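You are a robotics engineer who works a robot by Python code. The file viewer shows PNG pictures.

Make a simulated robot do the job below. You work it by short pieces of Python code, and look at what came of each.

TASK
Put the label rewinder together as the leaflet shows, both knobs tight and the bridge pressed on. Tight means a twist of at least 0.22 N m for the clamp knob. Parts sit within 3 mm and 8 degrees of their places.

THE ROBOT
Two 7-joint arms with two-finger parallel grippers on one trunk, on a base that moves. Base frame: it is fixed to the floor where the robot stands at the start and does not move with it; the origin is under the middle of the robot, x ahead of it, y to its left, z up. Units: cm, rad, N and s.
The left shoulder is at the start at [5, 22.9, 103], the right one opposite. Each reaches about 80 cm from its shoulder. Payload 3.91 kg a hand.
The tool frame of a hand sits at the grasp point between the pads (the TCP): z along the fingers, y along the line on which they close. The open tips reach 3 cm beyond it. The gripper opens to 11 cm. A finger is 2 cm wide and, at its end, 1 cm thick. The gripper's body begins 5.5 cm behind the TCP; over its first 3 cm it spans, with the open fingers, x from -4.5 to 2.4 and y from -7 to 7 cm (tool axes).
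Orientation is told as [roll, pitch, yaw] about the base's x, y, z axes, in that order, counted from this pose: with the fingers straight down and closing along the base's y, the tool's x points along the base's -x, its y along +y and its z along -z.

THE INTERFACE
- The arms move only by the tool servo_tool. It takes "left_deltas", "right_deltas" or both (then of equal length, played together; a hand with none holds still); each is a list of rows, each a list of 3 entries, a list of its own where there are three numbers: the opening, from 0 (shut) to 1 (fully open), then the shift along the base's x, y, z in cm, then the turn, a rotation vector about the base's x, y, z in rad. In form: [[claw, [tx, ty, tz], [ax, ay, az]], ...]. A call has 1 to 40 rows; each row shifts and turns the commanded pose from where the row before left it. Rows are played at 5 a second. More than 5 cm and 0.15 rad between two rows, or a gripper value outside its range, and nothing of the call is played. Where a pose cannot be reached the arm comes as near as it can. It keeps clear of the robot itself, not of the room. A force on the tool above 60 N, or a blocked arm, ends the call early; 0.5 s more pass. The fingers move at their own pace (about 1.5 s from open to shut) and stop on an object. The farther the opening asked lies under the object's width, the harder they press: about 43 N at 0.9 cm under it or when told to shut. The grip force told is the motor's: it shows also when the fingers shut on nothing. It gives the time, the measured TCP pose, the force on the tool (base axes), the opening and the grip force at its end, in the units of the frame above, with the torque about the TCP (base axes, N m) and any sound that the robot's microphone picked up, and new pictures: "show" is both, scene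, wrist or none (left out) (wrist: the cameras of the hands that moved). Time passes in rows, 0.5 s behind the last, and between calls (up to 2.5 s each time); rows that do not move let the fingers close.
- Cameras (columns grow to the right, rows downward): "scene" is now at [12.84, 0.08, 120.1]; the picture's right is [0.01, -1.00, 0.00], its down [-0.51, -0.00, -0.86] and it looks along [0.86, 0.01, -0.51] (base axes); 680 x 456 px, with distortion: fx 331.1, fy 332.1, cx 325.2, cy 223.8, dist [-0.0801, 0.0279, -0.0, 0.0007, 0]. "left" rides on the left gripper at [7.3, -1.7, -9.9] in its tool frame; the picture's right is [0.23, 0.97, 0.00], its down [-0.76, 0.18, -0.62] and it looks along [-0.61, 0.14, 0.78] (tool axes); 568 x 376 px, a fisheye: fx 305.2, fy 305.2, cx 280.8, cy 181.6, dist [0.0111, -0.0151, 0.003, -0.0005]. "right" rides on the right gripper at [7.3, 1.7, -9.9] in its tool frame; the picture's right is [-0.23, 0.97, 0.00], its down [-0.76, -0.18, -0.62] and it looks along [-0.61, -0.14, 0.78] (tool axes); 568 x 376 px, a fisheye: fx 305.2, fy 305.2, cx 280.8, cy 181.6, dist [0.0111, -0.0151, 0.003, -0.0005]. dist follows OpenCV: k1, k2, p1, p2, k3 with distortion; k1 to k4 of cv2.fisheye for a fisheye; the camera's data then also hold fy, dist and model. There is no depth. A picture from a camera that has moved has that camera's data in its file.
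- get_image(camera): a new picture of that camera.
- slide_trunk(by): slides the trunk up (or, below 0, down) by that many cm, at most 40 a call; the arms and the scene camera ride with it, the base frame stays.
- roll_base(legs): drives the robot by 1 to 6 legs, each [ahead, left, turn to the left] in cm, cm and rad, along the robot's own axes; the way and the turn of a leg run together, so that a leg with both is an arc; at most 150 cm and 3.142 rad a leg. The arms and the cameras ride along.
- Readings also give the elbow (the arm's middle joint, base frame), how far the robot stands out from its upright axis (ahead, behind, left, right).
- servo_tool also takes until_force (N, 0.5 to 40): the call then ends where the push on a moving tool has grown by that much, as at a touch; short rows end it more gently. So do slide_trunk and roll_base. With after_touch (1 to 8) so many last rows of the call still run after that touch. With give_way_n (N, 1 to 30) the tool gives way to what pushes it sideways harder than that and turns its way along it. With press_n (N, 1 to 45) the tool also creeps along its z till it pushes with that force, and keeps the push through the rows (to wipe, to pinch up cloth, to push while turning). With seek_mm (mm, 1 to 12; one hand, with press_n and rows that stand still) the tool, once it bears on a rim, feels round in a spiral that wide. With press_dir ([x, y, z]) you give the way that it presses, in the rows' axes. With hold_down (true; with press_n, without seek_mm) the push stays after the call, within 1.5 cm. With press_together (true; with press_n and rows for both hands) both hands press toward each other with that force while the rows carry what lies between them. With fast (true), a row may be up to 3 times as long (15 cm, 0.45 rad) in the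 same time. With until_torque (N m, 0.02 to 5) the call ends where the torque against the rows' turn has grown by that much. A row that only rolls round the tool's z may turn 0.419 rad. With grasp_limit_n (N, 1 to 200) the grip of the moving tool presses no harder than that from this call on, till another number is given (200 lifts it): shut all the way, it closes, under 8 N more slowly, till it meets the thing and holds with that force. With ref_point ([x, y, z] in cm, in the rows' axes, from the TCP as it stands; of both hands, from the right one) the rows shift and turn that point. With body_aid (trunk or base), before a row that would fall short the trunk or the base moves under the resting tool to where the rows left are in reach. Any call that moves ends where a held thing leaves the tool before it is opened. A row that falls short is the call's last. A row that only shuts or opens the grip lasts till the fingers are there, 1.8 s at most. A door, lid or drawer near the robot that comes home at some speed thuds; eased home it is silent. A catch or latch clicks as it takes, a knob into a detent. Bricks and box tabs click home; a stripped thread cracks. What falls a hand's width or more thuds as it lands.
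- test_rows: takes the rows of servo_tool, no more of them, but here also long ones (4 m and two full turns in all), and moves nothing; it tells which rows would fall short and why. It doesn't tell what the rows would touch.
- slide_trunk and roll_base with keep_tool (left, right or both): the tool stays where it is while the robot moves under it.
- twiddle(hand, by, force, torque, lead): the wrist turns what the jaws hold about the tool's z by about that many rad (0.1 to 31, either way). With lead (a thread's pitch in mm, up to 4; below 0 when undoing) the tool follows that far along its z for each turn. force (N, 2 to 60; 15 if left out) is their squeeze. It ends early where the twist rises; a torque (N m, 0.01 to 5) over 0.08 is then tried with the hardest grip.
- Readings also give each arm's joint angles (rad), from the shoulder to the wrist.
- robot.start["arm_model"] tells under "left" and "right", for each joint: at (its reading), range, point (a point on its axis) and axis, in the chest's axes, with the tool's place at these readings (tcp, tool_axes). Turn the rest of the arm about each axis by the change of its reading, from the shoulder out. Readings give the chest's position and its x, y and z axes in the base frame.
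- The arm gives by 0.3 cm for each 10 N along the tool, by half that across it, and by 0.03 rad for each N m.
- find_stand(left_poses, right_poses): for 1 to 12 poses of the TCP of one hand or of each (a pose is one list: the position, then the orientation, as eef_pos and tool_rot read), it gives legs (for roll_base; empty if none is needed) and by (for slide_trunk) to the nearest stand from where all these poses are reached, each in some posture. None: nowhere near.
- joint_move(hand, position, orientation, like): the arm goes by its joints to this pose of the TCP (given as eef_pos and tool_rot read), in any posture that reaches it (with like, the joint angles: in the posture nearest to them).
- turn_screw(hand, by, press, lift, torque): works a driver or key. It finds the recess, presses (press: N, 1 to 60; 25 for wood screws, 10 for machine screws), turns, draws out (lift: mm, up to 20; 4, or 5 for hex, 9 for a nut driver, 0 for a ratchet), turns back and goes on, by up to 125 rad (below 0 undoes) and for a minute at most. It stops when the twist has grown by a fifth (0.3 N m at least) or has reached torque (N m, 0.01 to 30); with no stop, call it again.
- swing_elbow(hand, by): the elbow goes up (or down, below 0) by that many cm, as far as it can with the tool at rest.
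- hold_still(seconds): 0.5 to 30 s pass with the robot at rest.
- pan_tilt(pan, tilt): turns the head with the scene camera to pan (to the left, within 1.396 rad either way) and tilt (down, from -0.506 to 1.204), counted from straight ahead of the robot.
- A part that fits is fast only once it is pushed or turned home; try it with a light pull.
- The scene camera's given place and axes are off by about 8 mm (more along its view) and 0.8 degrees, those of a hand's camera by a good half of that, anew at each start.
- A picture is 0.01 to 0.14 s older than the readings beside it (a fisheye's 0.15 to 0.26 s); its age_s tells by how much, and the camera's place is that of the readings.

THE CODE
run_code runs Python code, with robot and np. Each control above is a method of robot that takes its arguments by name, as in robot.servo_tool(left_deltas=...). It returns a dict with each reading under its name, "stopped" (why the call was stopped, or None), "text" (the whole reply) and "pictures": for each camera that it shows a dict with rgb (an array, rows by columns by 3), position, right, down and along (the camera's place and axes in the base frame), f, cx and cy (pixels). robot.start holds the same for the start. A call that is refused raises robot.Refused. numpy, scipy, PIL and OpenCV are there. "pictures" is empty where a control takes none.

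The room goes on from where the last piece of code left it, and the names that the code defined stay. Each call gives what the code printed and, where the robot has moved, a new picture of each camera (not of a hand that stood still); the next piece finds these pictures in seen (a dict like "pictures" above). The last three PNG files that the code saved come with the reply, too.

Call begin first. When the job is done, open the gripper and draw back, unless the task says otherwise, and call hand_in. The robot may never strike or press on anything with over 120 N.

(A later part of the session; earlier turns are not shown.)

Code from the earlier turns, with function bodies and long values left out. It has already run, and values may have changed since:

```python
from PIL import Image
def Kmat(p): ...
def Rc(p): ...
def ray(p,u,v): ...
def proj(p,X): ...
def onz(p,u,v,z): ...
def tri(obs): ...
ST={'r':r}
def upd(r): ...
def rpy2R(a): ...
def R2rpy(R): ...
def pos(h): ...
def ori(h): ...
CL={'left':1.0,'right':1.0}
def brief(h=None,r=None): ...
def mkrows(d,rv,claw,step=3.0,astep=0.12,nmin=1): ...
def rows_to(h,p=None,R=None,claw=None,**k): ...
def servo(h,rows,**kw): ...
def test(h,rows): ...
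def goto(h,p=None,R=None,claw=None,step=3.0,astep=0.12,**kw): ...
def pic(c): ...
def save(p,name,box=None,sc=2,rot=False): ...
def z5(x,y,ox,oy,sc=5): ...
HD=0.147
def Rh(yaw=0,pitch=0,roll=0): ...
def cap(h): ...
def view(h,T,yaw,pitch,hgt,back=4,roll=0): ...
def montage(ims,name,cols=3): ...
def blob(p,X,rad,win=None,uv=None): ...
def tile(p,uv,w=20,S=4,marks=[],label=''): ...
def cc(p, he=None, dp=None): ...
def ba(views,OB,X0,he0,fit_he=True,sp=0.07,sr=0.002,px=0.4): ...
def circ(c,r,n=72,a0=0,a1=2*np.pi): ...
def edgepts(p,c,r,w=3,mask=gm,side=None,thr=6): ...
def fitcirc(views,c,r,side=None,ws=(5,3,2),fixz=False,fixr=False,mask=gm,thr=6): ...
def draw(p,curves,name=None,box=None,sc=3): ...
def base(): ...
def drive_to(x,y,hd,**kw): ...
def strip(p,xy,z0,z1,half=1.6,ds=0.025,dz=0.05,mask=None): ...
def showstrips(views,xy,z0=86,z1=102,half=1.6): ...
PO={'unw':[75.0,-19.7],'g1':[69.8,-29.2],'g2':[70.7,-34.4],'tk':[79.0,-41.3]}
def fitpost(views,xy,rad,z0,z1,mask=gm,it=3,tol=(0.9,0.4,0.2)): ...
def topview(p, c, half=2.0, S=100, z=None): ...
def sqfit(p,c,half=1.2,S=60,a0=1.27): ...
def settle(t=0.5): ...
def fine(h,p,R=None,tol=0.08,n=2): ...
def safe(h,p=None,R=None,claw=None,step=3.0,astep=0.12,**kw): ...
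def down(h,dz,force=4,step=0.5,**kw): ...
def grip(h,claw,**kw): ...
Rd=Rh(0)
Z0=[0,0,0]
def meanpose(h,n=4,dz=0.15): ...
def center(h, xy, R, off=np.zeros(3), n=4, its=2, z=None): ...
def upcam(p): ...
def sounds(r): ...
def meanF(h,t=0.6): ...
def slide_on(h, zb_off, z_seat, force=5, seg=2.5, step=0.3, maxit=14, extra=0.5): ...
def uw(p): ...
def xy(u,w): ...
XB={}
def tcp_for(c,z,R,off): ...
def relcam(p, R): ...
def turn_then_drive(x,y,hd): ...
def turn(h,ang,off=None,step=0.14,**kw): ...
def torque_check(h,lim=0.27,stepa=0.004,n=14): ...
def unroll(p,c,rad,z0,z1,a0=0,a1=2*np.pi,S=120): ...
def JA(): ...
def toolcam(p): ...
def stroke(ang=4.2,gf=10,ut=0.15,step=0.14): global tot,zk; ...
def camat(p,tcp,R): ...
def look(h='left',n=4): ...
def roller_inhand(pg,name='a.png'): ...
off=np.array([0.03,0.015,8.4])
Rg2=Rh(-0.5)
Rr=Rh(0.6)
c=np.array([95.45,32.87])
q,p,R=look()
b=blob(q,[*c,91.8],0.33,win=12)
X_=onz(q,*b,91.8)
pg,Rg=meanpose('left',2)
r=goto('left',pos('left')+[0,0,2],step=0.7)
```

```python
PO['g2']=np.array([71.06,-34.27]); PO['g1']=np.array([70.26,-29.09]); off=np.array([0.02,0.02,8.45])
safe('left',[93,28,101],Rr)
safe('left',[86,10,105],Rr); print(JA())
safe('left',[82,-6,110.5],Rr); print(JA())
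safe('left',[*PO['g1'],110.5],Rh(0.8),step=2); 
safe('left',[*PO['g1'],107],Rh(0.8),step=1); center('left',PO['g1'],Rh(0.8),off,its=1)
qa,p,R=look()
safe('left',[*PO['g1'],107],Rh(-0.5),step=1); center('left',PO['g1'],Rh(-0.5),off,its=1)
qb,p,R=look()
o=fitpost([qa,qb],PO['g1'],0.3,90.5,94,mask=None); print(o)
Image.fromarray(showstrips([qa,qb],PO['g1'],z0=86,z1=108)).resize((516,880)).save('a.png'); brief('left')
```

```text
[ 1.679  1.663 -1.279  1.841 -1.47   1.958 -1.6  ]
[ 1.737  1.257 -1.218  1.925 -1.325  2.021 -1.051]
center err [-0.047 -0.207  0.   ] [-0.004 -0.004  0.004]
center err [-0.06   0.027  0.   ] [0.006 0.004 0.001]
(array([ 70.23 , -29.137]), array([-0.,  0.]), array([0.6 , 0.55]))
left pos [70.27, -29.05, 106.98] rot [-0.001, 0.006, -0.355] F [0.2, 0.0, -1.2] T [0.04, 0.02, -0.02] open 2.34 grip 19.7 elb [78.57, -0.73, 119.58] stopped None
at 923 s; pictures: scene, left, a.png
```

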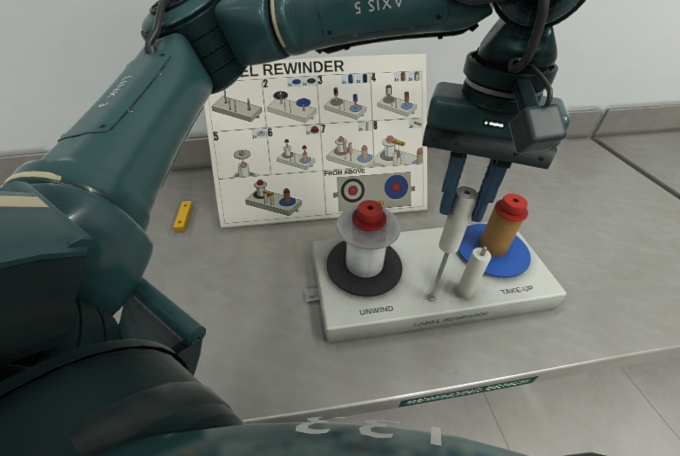

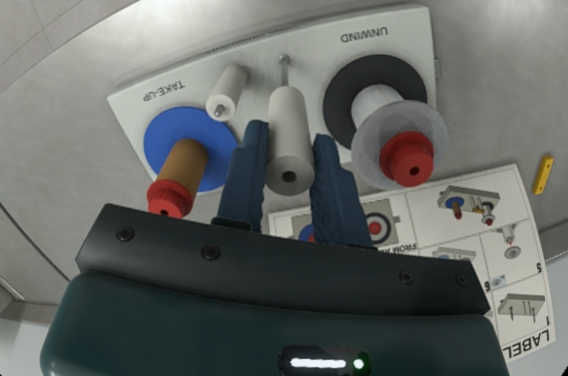

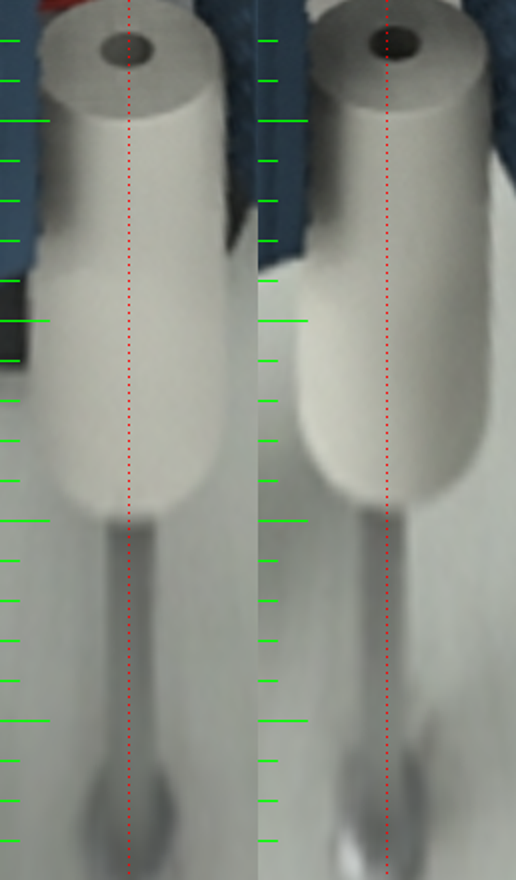

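```python
PO['g1']=np.array([70.24,-29.12])
safe('left',pos('left')*[1,1,0]+[0,0,106.3],step=0.5)
center('left',PO['g1'],Rh(-0.5),off)
print(slide_on('left',8.45,87.85,force=3.5,seg=1.6,step=0.2)); brief('left')
```

```text
center err [ 0.062 -0.099  0.   ] [-0.001 -0.006  0.002]
center err [-0.06  -0.036  0.   ] [-0.003  0.002 -0.001]
zb 96.14 xy [ 70.25 -29.1 ] F [-0.14 -0.12 -0.57]  
zb 94.55 xy [ 70.39 -29.26] F [-0.33  0.21 -0.4 ]  
zb 93.02 xy [ 70.26 -29.13] F [-0.29 -0.26 -0.67]  
zb 91.42 xy [ 70.26 -29.2 ] F [ 0.14  0.05 -0.18]  
zb 89.76 xy [ 70.2  -29.13] F [-0.19 -0.35 -0.73]  
zb 88.33 xy [ 70.26 -29.3 ] F [ 0.07  0.02 -0.55]  
zb 87.99 xy [ 70.25 -29.3 ] F [-0.22 -0.2   0.05] stop 
True
left pos [70.25, -29.3, 96.44] rot [0.004, -0.001, -0.352] F [0.5, 0.1, 1.1] T [-0.01, 0.04, -0.01] open 2.34 grip 19.7 elb [79.5, -0.89, 114.54] stopped None
at 947 s; pictures: scene, left
```

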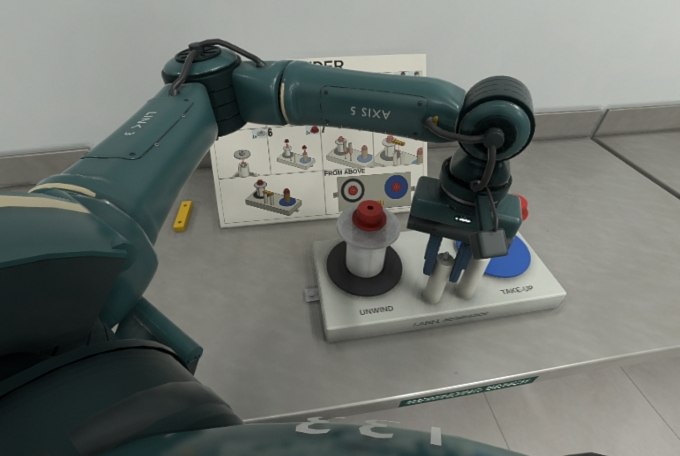

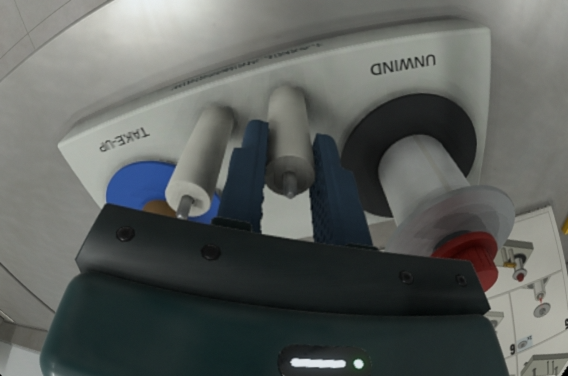

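```python
r=grip('left',0.32); print(sounds(r))
safe('left',pos('left')+[0,0,8],step=1.5)
M=(PO['g1']+PO['g2'])/2; QV=[]
for yaw,bk in [(0,2.5),(np.pi/2,1.0),(np.pi-0.1,2.0)]:
    R=Rh(yaw); safe('left',np.r_[M,104.5]+R[:,0]*bk,R,claw=0.8,astep=0.14)
    q,p,_=look(); QV.append(q)
for k in ('g1','g2'):
    print(k,fitcirc(QV,[*PO[k],96.2],1.17,'far',mask=None,ws=(3,2,2)),[fitcirc([q],[*PO[k],96.2],1.17,'far',fixz=True,fixr=True,mask=None,ws=(3,2))[0] for q in QV])
Image.fromarray(np.hstack([showstrips(QV,PO[k],z0=93,z1=100) for k in ('g1','g2')])).resize((1548,560)).save('a.png')
montage([q['rgb'][:260] for q in QV],'b.png',2)
```

```text
[]
g1 (array([ 70.343, -29.225,  95.999]), np.float64(1.1689169777048614), np.float64(0.03501386621924696), 108) [array([ 70.222, -29.287,  96.2  ]), array([ 70.307, -29.302,  96.2  ]), array([ 70.52 , -29.282,  96.2  ])]
g2 (array([ 71.098, -34.331,  95.926]), np.float64(1.222651482891589), np.float64(0.01701406658879412), 93) [array([ 71.   , -34.337,  96.2  ]), array([ 71.119, -34.368,  96.2  ]), array([ 71.357, -34.31 ,  96.2  ])]
at 962 s; pictures: scene, left, a.png, b.png
```

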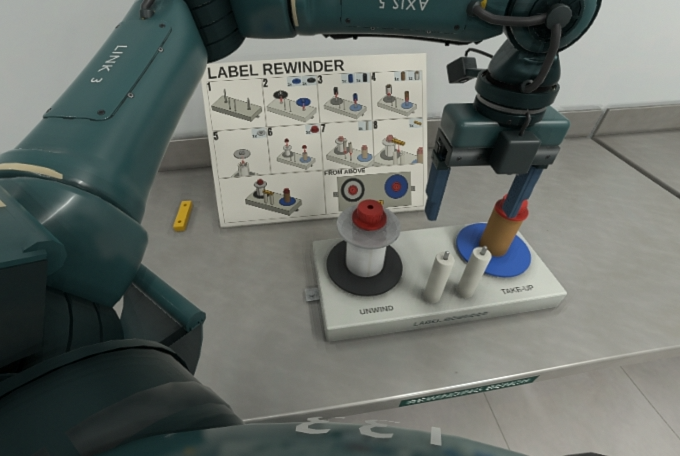

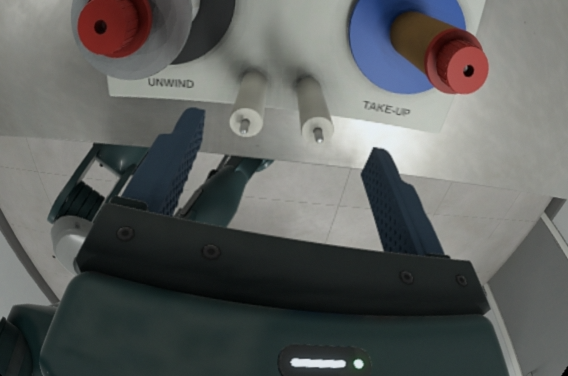

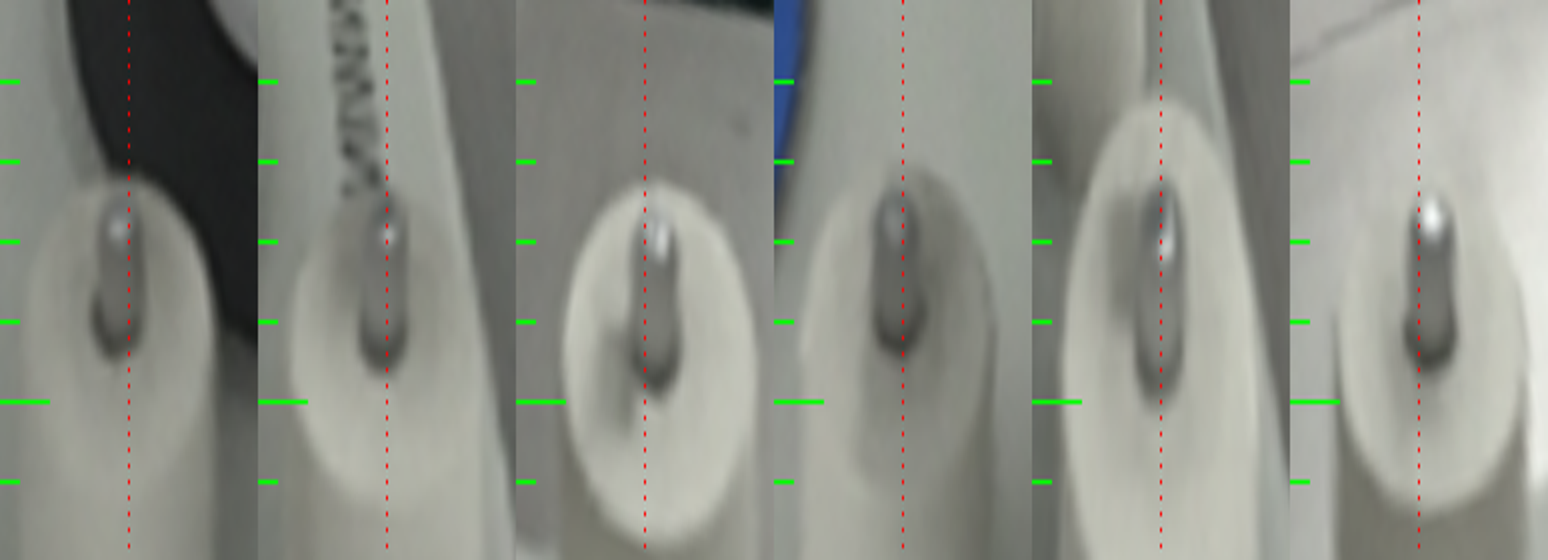

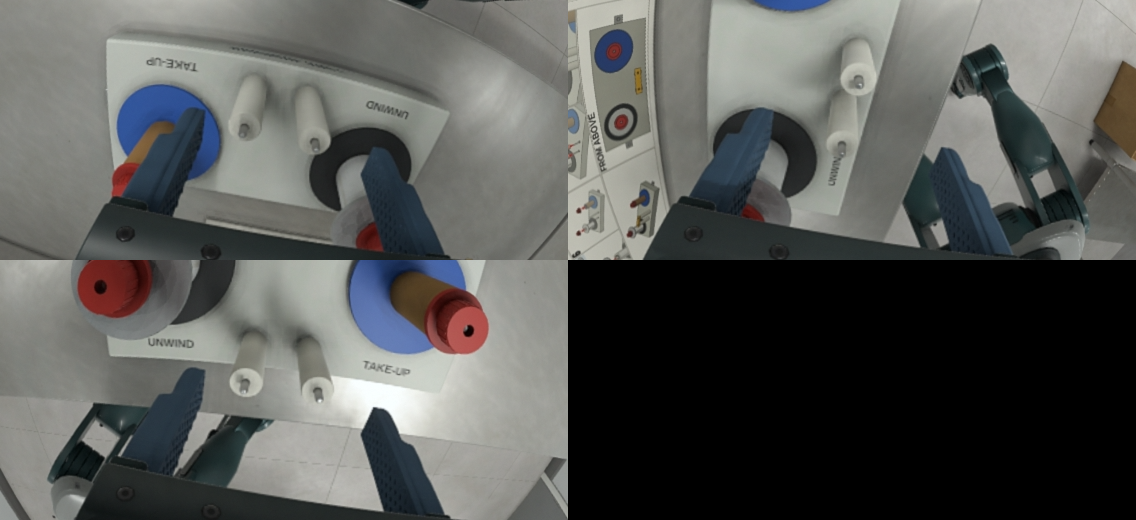

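```python
PO['g1']=np.array([70.30,-29.21]); PO['g2']=np.array([71.08,-34.34])
safe('left',np.r_[M,107],Rh(1.0),claw=0.35,astep=0.14)
safe('left',[80,-10,108],Rh(0.3)); print(JA())
c=(XB['br_near']+XB['br_far'])[:2]/2; Rb=rpy2R([0,0,0.10])
safe('left',[84,12,103],Rb); print(JA())
safe('left',[90,16,97],Rb); print(JA())
safe('left',[*c,91],Rb,step=1.5); center('left',c,Rb,its=1)
q,p,R=look(); H=[]
for k in ('br_near','br_far'):
    f=fitcirc([q],[*XB[k][:2],84.63],0.3,None,fixz=True,mask=None,ws=(4,3,2)); print(f); H.append(f[0])
print(np.linalg.norm(H[1]-H[0]),np.arctan2(*(H[1]-H[0])[[1,0]]),(H[0]+H[1])/2,p)
draw(q,[circ(h,0.3,16) for h in H],'a.png',(200,20,380,220),5); print(JA())
```

```text
[ 1.81   1.185 -1.381  2.    -1.311  1.902 -1.225]
[ 1.684  1.785 -1.358  1.932 -1.471  1.88  -2.278]
[ 1.571  1.742 -1.471  1.674 -1.566  1.67  -2.515]
center err [-0.018 -0.006  0.   ] [ 0.    -0.003 -0.003]
(array([89.589, 15.659, 84.63 ]), np.float64(0.35304464739920477), np.float64(0.00546942251454996), 74)
(array([94.765, 16.211, 84.63 ]), np.float64(0.3472511887916442), np.float64(0.006984143285854172), 74)
5.205565335030026 0.1060967680280871 [92.177 15.935 84.63 ] [92.134 15.91  91.148]
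[ 1.471  1.674 -1.562  1.574 -1.559  1.484 -2.539]
at 977 s; pictures: scene, left, a.png
```

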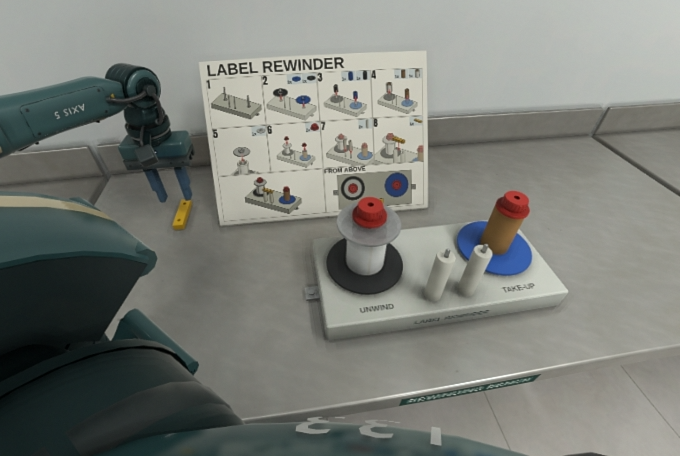

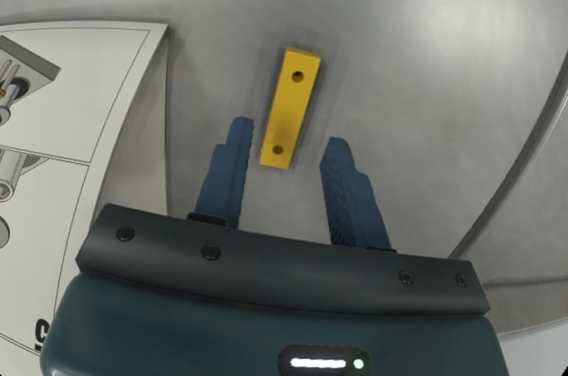

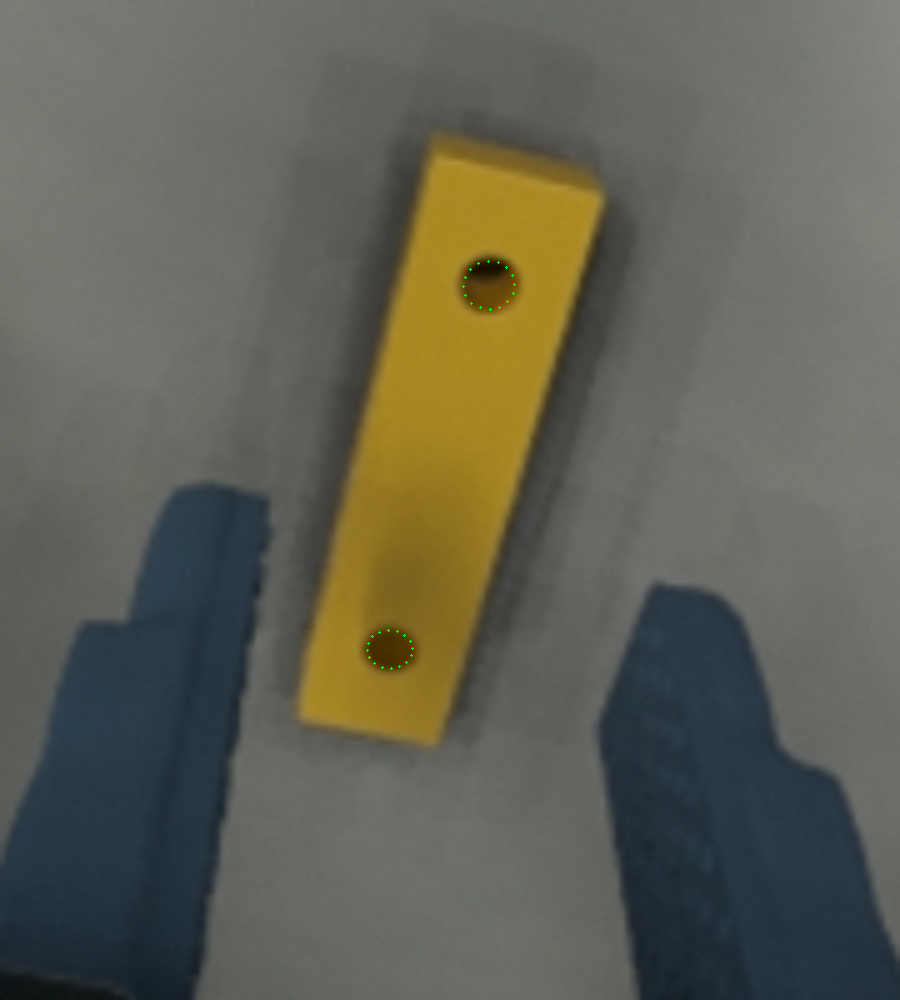

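```python
servo('left',[[CL['left'],[0.04,0.03,0],[0,0,0.003]],[CL['left'],Z0,Z0]])
r=down('left',3.5,force=4,step=0.5)
r=down('left',1.6,force=3,step=0.2); brief('left'); assert pos('left')[2]<86.75
zc=pos('left')[2]
servo('left',[[CL['left'],[0,0,0.14],Z0],[CL['left'],Z0,Z0]])
r=grip('left',0.0,grasp_limit_n=200); brief('left')
r=goto('left',pos('left')+[0,0,2.5],step=0.6); settle(); brief('left')
def bridge_inhand(name='a.png',z=-2.0):
    v=cap('left'); u=upcam(v); H=[]
    for sx in (-2.6,2.6):
        f=fitcirc([u],[sx,0,z],0.35,None,fixz=True,mask=None,ws=(4,3,2)); H.append(f[0]); print(f)
    print('span',np.linalg.norm(H[1]-H[0]),'angle',np.arctan2(*(H[1]-H[0])[[1,0]]),'mid',(H[0]+H[1])/2)
    draw(u,[circ(h,0.35,16) for h in H],name,(200,50,380,240),5); return H
H=bridge_inhand()
```

```text
left pos [92.21, 15.84, 86.45] rot [0.0, 0.003, 0.103] F [0.1, 0.1, 0.4] T [0.01, 0.05, 0.03] open 3.82 grip 0.0 elb [65.76, 27.75, 112.44] stopped stopped in row 8 (left hand): the force on the tool changed by as much as was asked; the commanded pose now lies on the row's line, as far along as the tool got
left pos [92.23, 15.84, 86.46] rot [0.0, 0.003, 0.103] F [-0.1, -0.3, 0.0] T [-0.01, -0.01, 0.0] open 1.88 grip 43.1 elb [65.76, 27.75, 112.44] stopped None
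left pos [92.11, 15.84, 89.13] rot [0.0, 0.003, 0.103] F [-0.4, 0.6, -0.2] T [0.0, 0.01, 0.02] open 1.88 grip 42.9 elb [65.23, 28.08, 112.83] stopped None
(array([-2.552,  0.049, -2.   ]), np.float64(0.3622809067117164), np.float64(0.0033228933500950852), 74)
(array([ 2.728,  0.034, -2.   ]), np.float64(0.34383536732479375), np.float64(0.013943069928278873), 74)
span 5.279592560389631 angle -0.002853789411085902 mid [ 0.088  0.041 -2.   ]
at 985 s; pictures: scene, left, a.png
```

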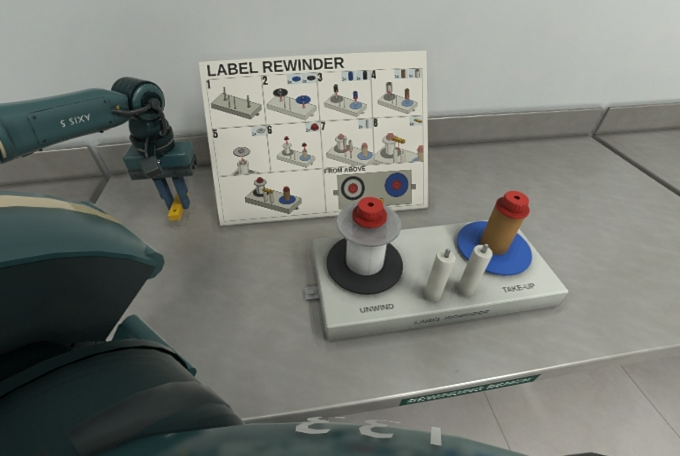

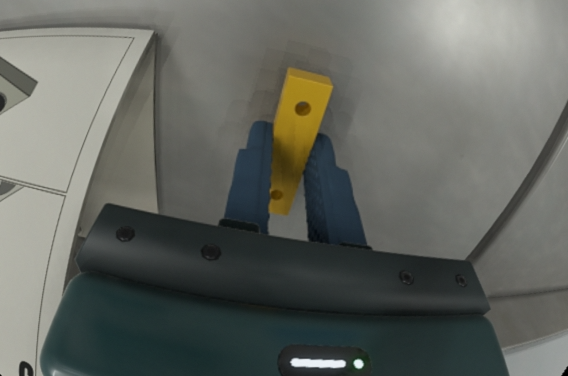

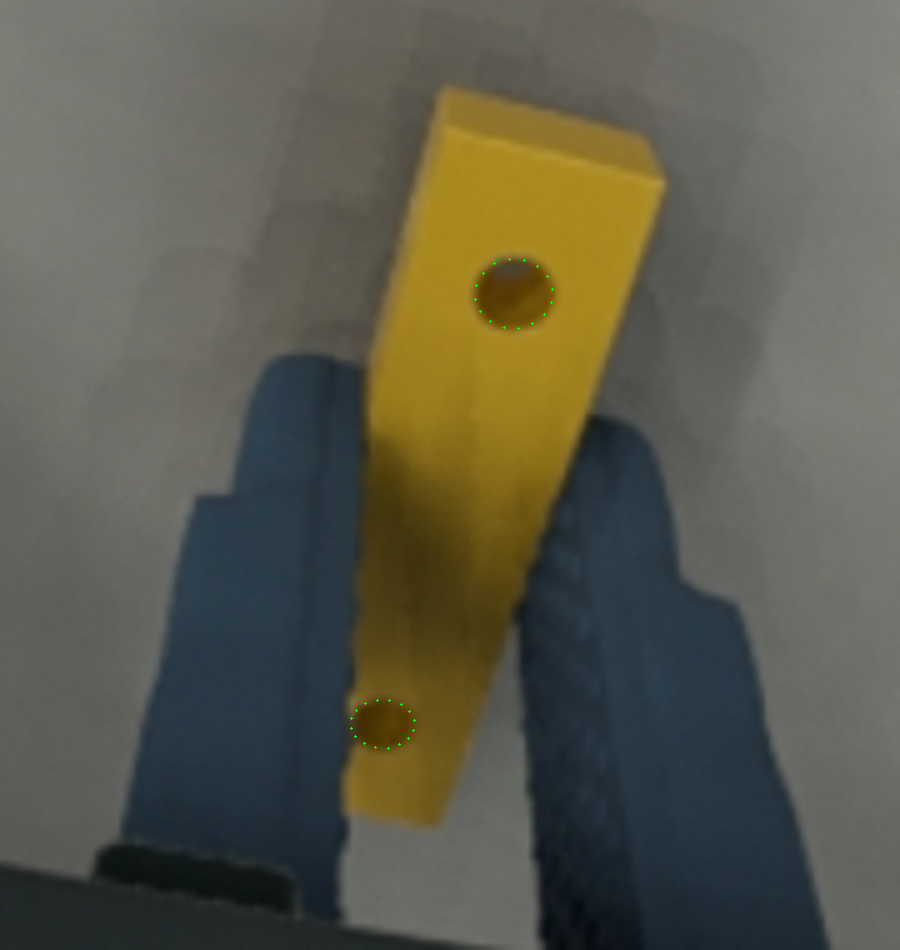

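```python
M=(PO['g1']+PO['g2'])/2; off=np.array([0.02,0.01,3.0]); RB=rpy2R([0,0,1.722])
safe('left',[90,16,97],Rb,step=2)
safe('left',[84,12,103],Rh(0.3)); print(JA())
safe('left',[81,-8,107],Rh(0.8)); print(JA())
safe('left',[*M,107],RB,step=2); print(JA())
safe('left',[*M,101.3],RB,step=1); center('left',M,RB,off,n=6)
q,p,R=look()
print(fitcirc([q],[*PO['g2'],96.0],1.17,'near',fixz=True,fixr=True,mask=None,ws=(3,2)),p,R2rpy(R))
draw(q,[circ([*PO['g2'],96.0],1.17,36),circ([*PO['g1'],96.0],1.17,36),circ([*PO['g2'],p[2]-1.81],0.35,16),circ([*PO['g1'],p[2]-1.81],0.35,16)],'a.png',(200,20,380,240),5); brief('left')
```

```text
[ 1.553  1.791 -1.237  1.93  -1.459  1.862 -1.936]
[ 1.581  1.225 -1.148  2.    -1.379  1.951 -0.785]
[ 1.81   0.483 -1.477  1.754 -1.326  1.726  0.476]
center err [-0.025  0.039  0.   ] [-0.003  0.001 -0.005]
center err [ 0.039 -0.02   0.   ] [-0.004  0.     0.005]
(array([ 71.091, -34.33 ,  96.   ]), np.float64(1.1700073772220836), np.float64(0.009689753937342505), 26) [ 70.782 -31.8   101.26 ] [-0.002 -0.002  1.725]
left pos [70.84, -31.76, 101.3] rot [-0.002, -0.002, 1.725] F [1.1, 0.2, 0.2] T [0.0, -0.04, 0.01] open 1.88 grip 43.0 elb [79.07, -3.05, 117.86] stopped None
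at 1004 s; pictures: scene, left, a.png
```

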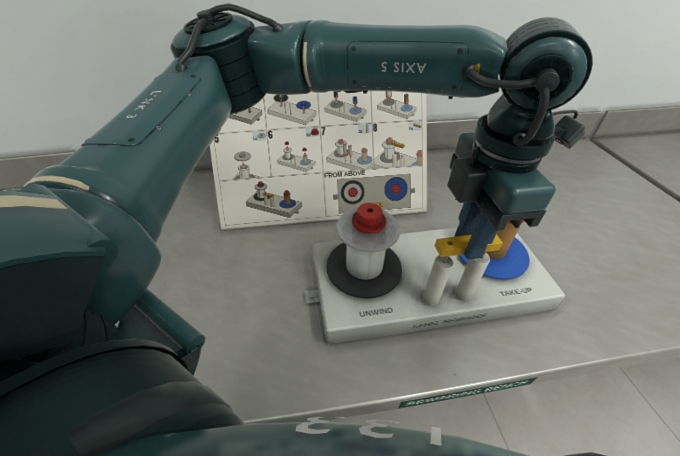

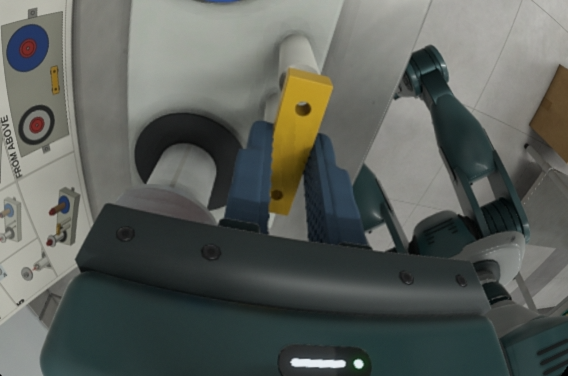

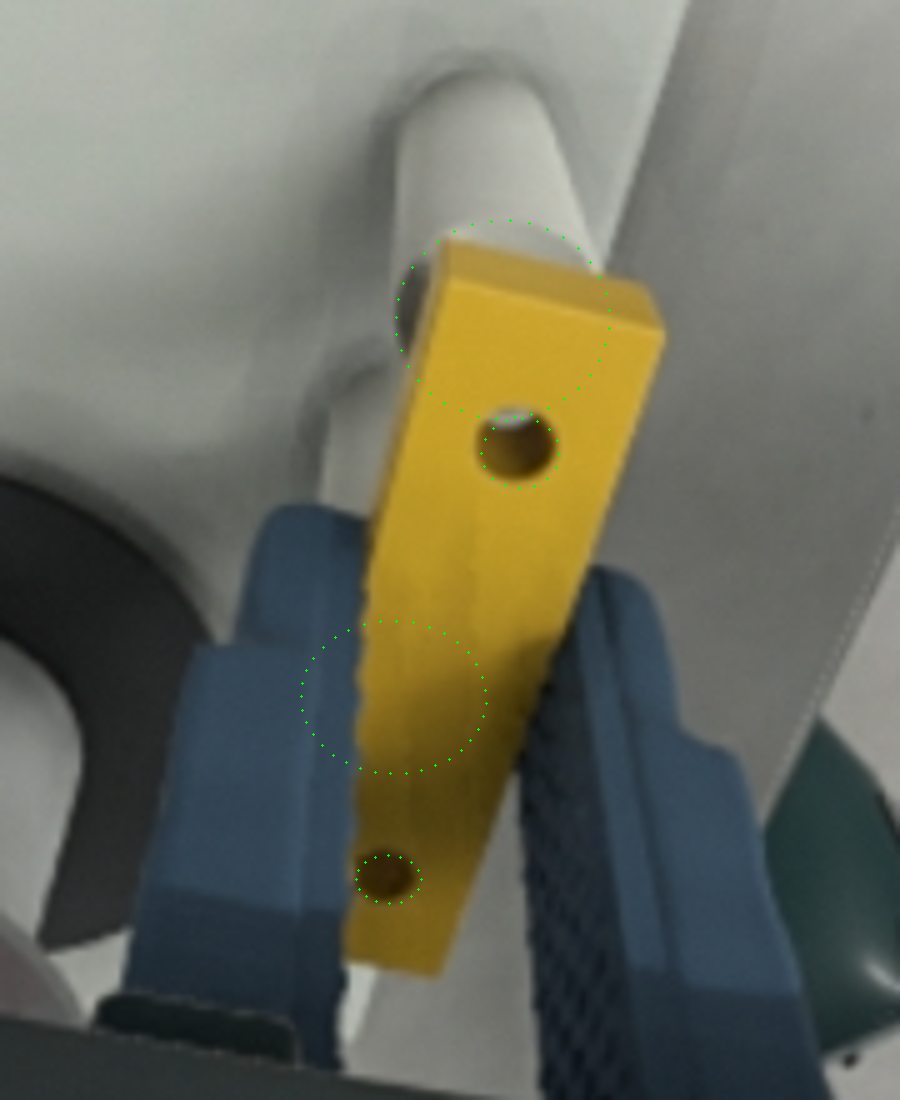

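```python
servo('left',[[0,[-0.06,0.04,0],Z0],[0,Z0,Z0]])
r=down('left',2.3,force=4,step=0.15); brief('left'); print('zb',pos('left')[2]-3.0,sounds(r),meanF('left'))
v=cap('left'); save(v,'a.png',(200,50,380,240),5)
```

```text
left pos [70.69, -31.75, 99.46] rot [0.001, 0.002, 1.727] F [1.0, -3.7, 2.1] T [-0.11, -0.02, 0.03] open 1.88 grip 42.8 elb [78.95, -2.83, 116.63] stopped stopped in row 16 (left hand): the force on the tool changed by as much as was asked; the commanded pose now lies on the row's line, as far along as the tool got
zb 96.46 ['heard: snap'] [ 1.33 -4.32  2.02]
at 1009 s; pictures: scene, left, a.png
```

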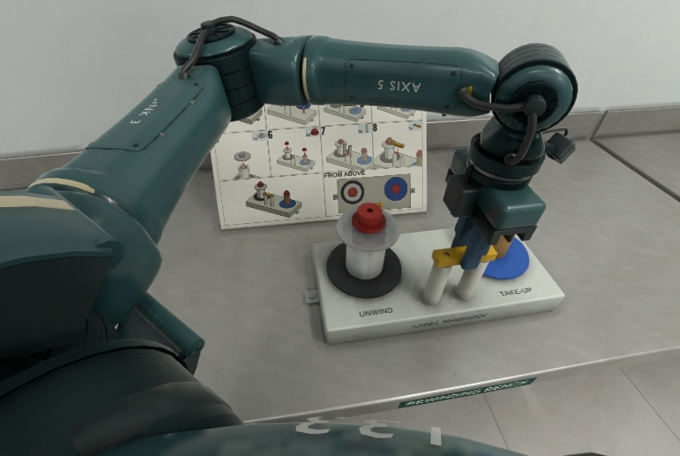

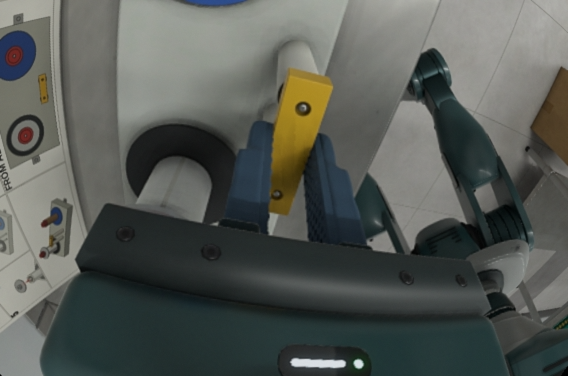

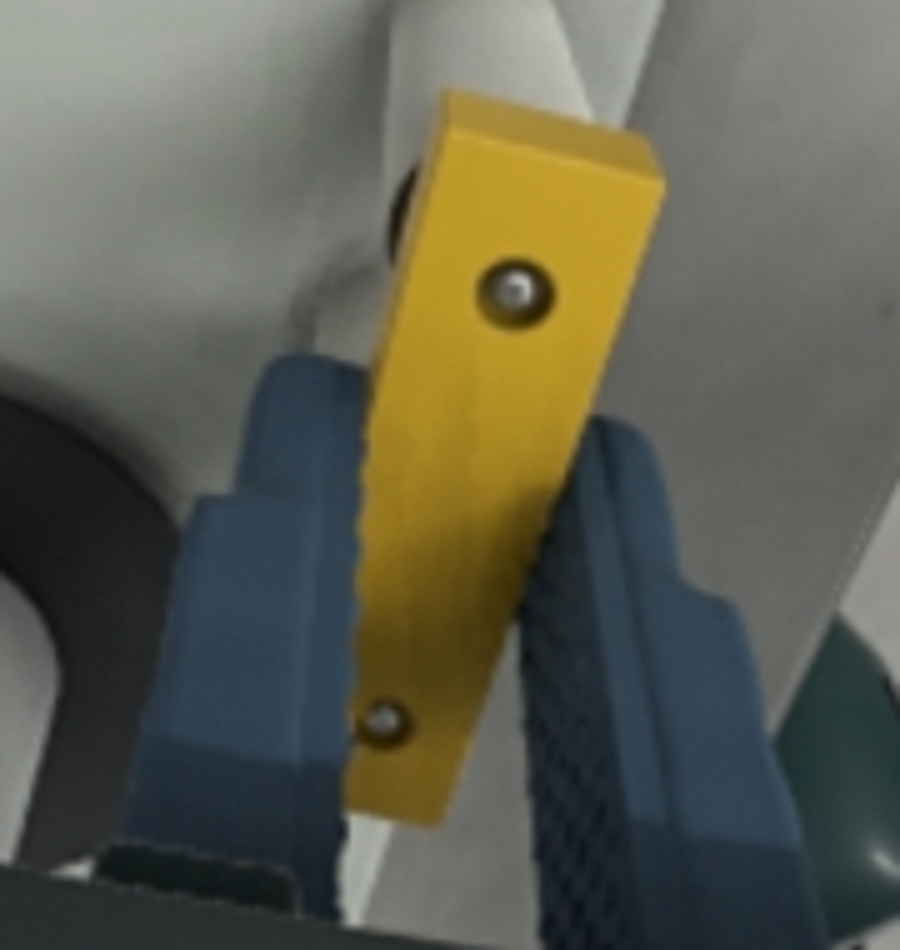

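```python
servo('left',[[0,[0.02,-0.07,0],Z0],[0,Z0,Z0]]); print(meanF('left'))
for i in range(10):
    r=servo('left',[[0,[0,0,-0.1],Z0],[0,Z0,Z0]]); s_=sounds(r); F=meanF('left'); print(i,pos('left'),F,ST['r']['left_ft_torque'],s_)
    if F[2]>20: break
v=cap('left'); save(v,'a.png',(200,50,380,240),5)
```

```text
[ 0.38 -0.48  2.82]
0 [ 70.69 -31.75  99.45] [ 0.5  -0.06  2.62] [-0.29, 0.04, -0.07] []
1 [ 70.69 -31.75  99.45] [0.4  0.05 6.8 ] [-0.15, 0.07, 0.0] []
2 [ 70.69 -31.75  99.45] [0.49 0.74 9.1 ] [-0.07, 0.04, -0.01] []
3 [ 70.69 -31.75  99.45] [0.5  0.74 8.68] [-0.1, 0.04, -0.04] []
4 [ 70.69 -31.75  99.45] [ 0.65  1.   12.86] [-0.04, 0.07, 0.01] []
5 [ 70.69 -31.75  99.45] [ 0.42  0.55 12.66] [-0.09, 0.07, -0.01] []
6 [ 70.69 -31.75  99.45] [ 0.79  0.65 14.83] [-0.04, 0.08, 0.0] []
7 [ 70.69 -31.75  99.45] [ 0.33  1.32 16.68] [0.0, 0.07, -0.02] []
8 [ 70.69 -31.75  99.45] [ 1.    1.48 18.55] [0.01, 0.1, -0.02] []
9 [ 70.69 -31.75  99.45] [ 0.53  1.4  20.68] [0.03, 0.06, -0.03] []
at 1021 s; pictures: scene, a.png
```

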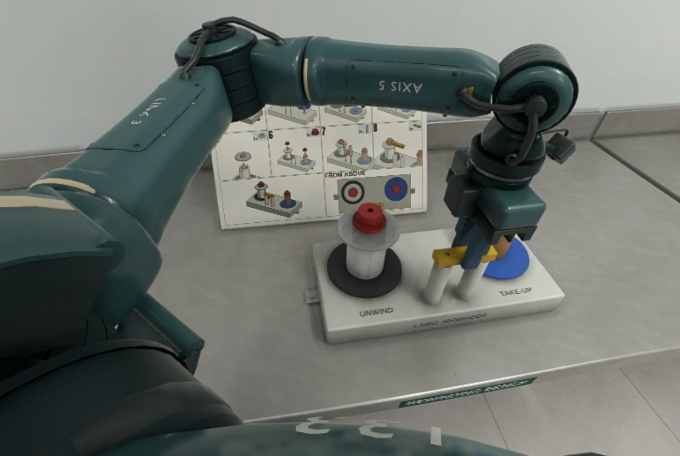

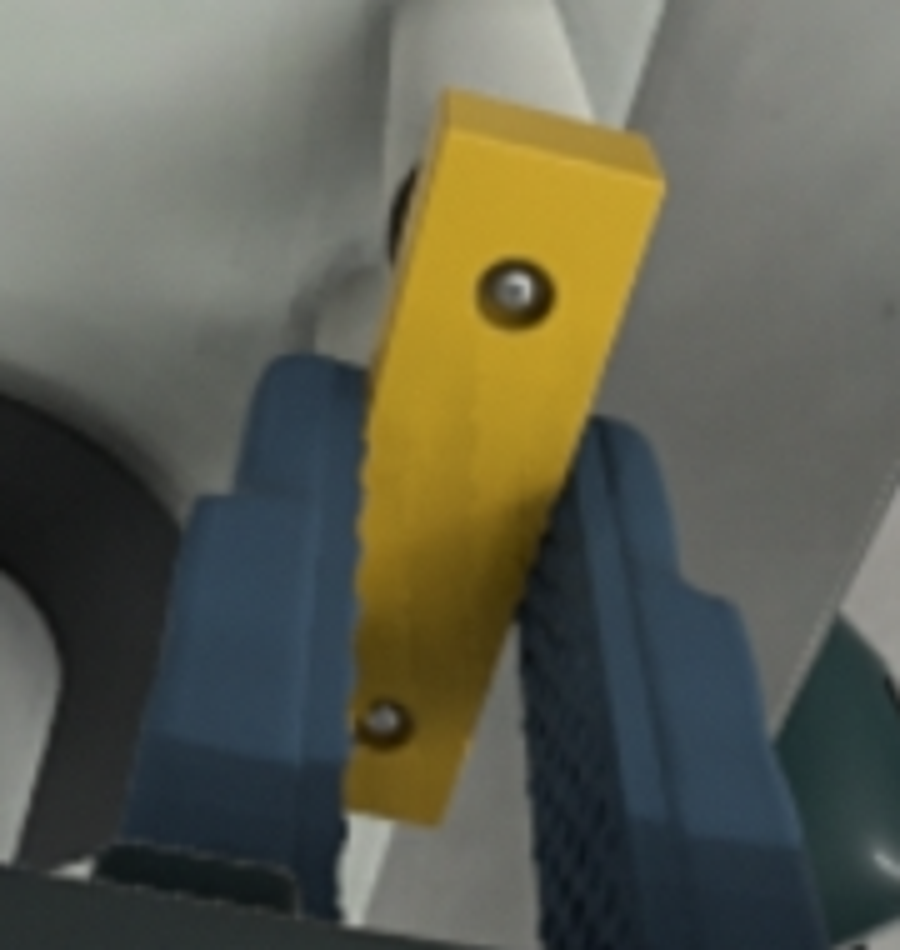

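```python
for i in range(10):
    r=servo('left',[[0,[0,0,-0.1],Z0],[0,Z0,Z0]]); s_=sounds(r); F=meanF('left'); print(i,pos('left'),F,s_)
    if F[2]>34: break
v2=cap('left'); save(v2,'a.png',(200,50,380,240),5)
for i in range(30):
    r=servo('left',[[0,[0,0,0.25 if F[2]>8 else 0.08],Z0],[0,Z0,Z0]]); s_=sounds(r); F=meanF('left'); print('up',i,pos('left'),F,s_)
    if F[2]<-3.5 or pos('left')[2]>99.7: break
```

```text
0 [ 70.69 -31.75  99.45] [ 0.67  2.11 22.83] []
1 [ 70.69 -31.75  99.45] [ 1.21 -0.54 24.21] []
2 [ 70.68 -31.75  99.45] [ 1.34 -0.2  26.51] []
3 [ 70.68 -31.75  99.45] [ 1.19  0.02 28.03] []
4 [ 70.68 -31.75  99.45] [ 1.31  0.47 29.86] []
5 [ 70.68 -31.75  99.45] [ 1.37  0.85 31.98] []
6 [ 70.68 -31.74  99.45] [ 1.12  1.37 34.32] []
up 0 [ 70.68 -31.74  99.45] [ 0.97  0.59 30.38] []
up 1 [ 70.68 -31.74  99.44] [ 0.73  0.31 25.79] []
up 2 [ 70.68 -31.74  99.44] [ 0.75 -0.23 19.44] []
up 3 [ 70.68 -31.75  99.44] [ 0.57 -1.69 13.77] []
up 4 [ 70.68 -31.75  99.45] [-0.08  0.61 10.39] []
up 5 [ 70.68 -31.75  99.45] [-0.08 -2.46  3.95] []
up 6 [ 70.69 -31.75  99.45] [0.39 0.31 2.42] []
up 7 [ 70.69 -31.75  99.45] [-0.09  0.56  2.81] []
up 8 [ 70.69 -31.75  99.45] [-0.09 -2.44  0.25] []
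up 9 [ 70.69 -31.75  99.45] [-0.44 -0.11 -2.52] []
up 10 [ 70.69 -31.76  99.45] [-0.94  1.04 -6.09] []
at 1041 s; pictures: scene, a.png
```

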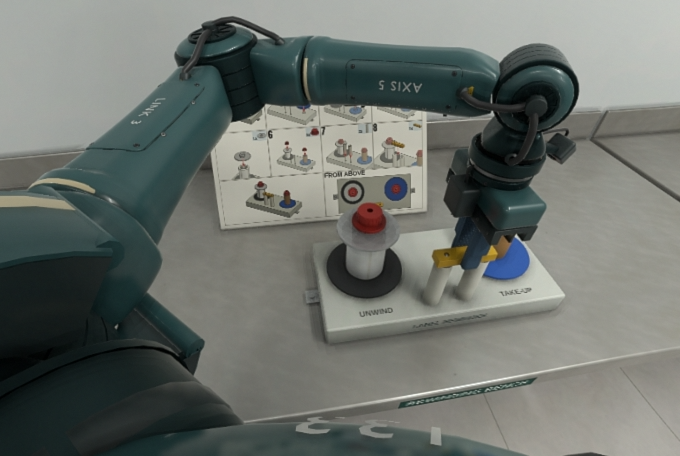

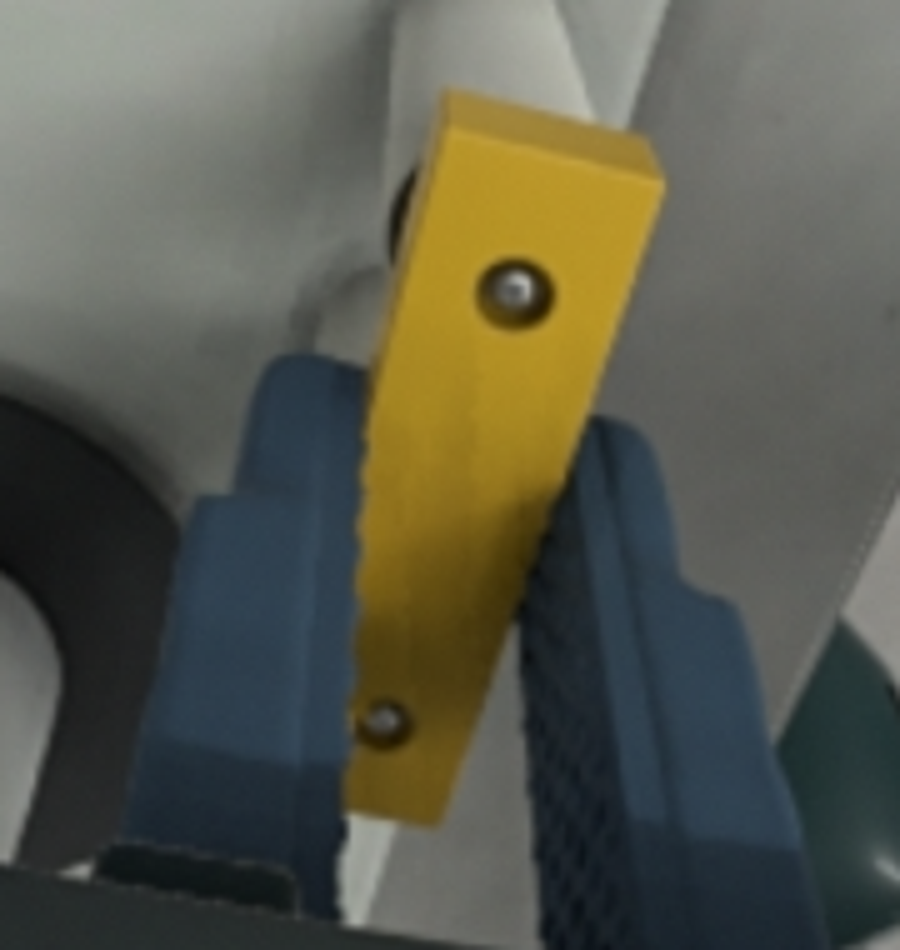

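```python
servo('left',[[0,[0,0,-0.16],Z0],[0,Z0,Z0]]); print(meanF('left'))
r=grip('left',0.4); print(sounds(r)); settle()
safe('left',[*M,106],RB,step=1.5); print(sounds(ST['r']))
safe('left',[68,-32,106],Rd,claw=1.0,astep=0.14); q1,_,_=look(n=2)
save(q1,'a.png',(60,0,520,250),3,True)
print(test('left',rows_to('left',[63,-33,103],Rh(0,-0.6))))
```

```text
[-0.45 -2.53 -0.93]
[]
[]
every row is in reach
at 1049 s; pictures: scene, left, a.png
```

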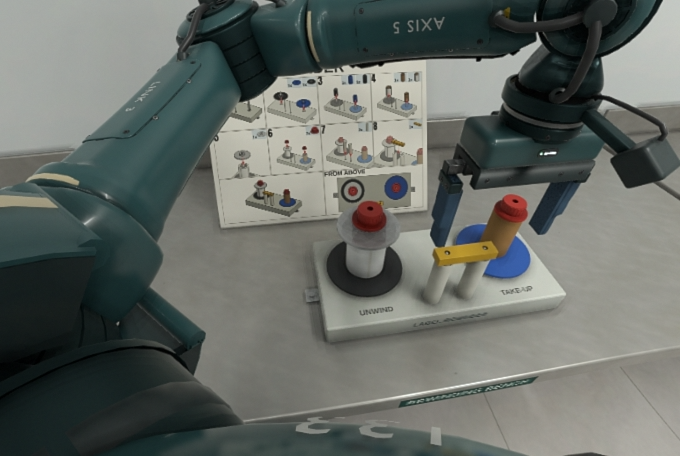

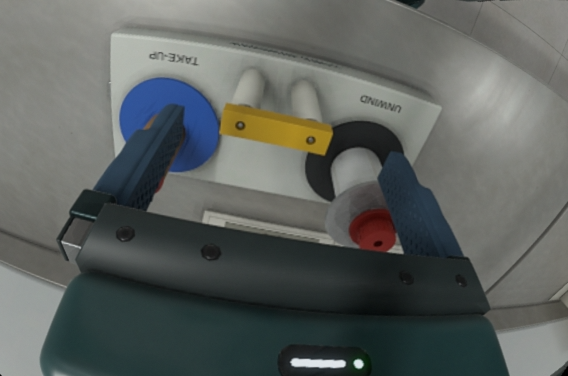

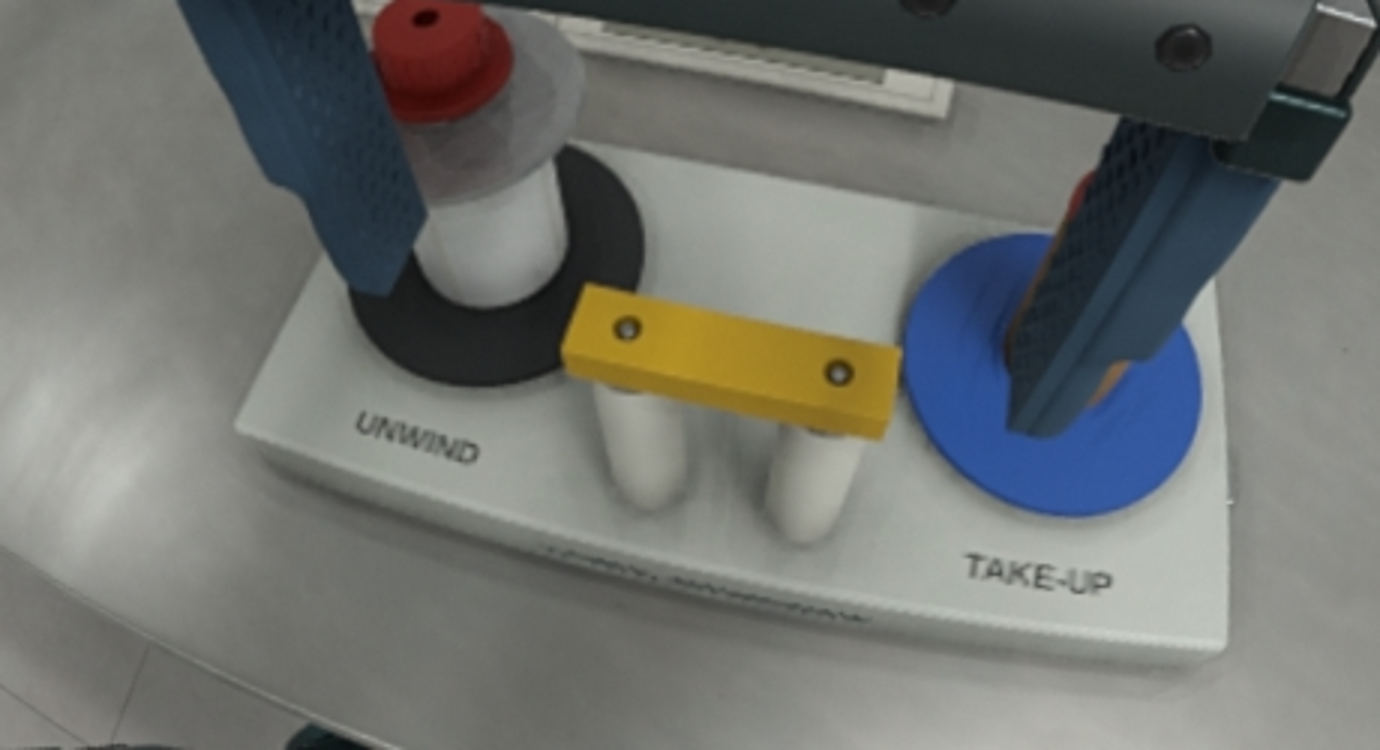

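```python
r=drive_to(*xy(19,-24),HD-0.75)
print(pos('left'))
Rv=Rh(0,-0.85)
tgt=np.r_[xy(54,-41.5),98]
print(test('left',rows_to('left',tgt,Rv)))
safe('left',tgt,Rv,step=1.5,astep=0.1); q2,_,_=look(n=2)
save(q2,'a.png',(60,0,520,250),3,True)
ims=[]
for k,hf in (('unw',5),('g1',2.5),('g2',2.5),('tk',3)):
    im,ok,S,Z,n=strip(q2,PO[k],86,102,half=hf,ds=0.02,dz=0.02); im=im[:,::-1].copy()
    for zz in range(87,102): im[np.abs(Z-zz).argmin(),:(12 if zz%5 else 30)]=(0,255,0)
    ims.append(im)
Image.fromarray(np.hstack(ims)).save('b.png')
```

```text
drive [[-3.68, -10.52, 0.0]] -> [22.39, -20.7, -0.594] dt 1.7 None
[ 59.18 -38.55 105.75]
every row is in reach
at 1054 s; pictures: scene, right, left, a.png, b.png
```

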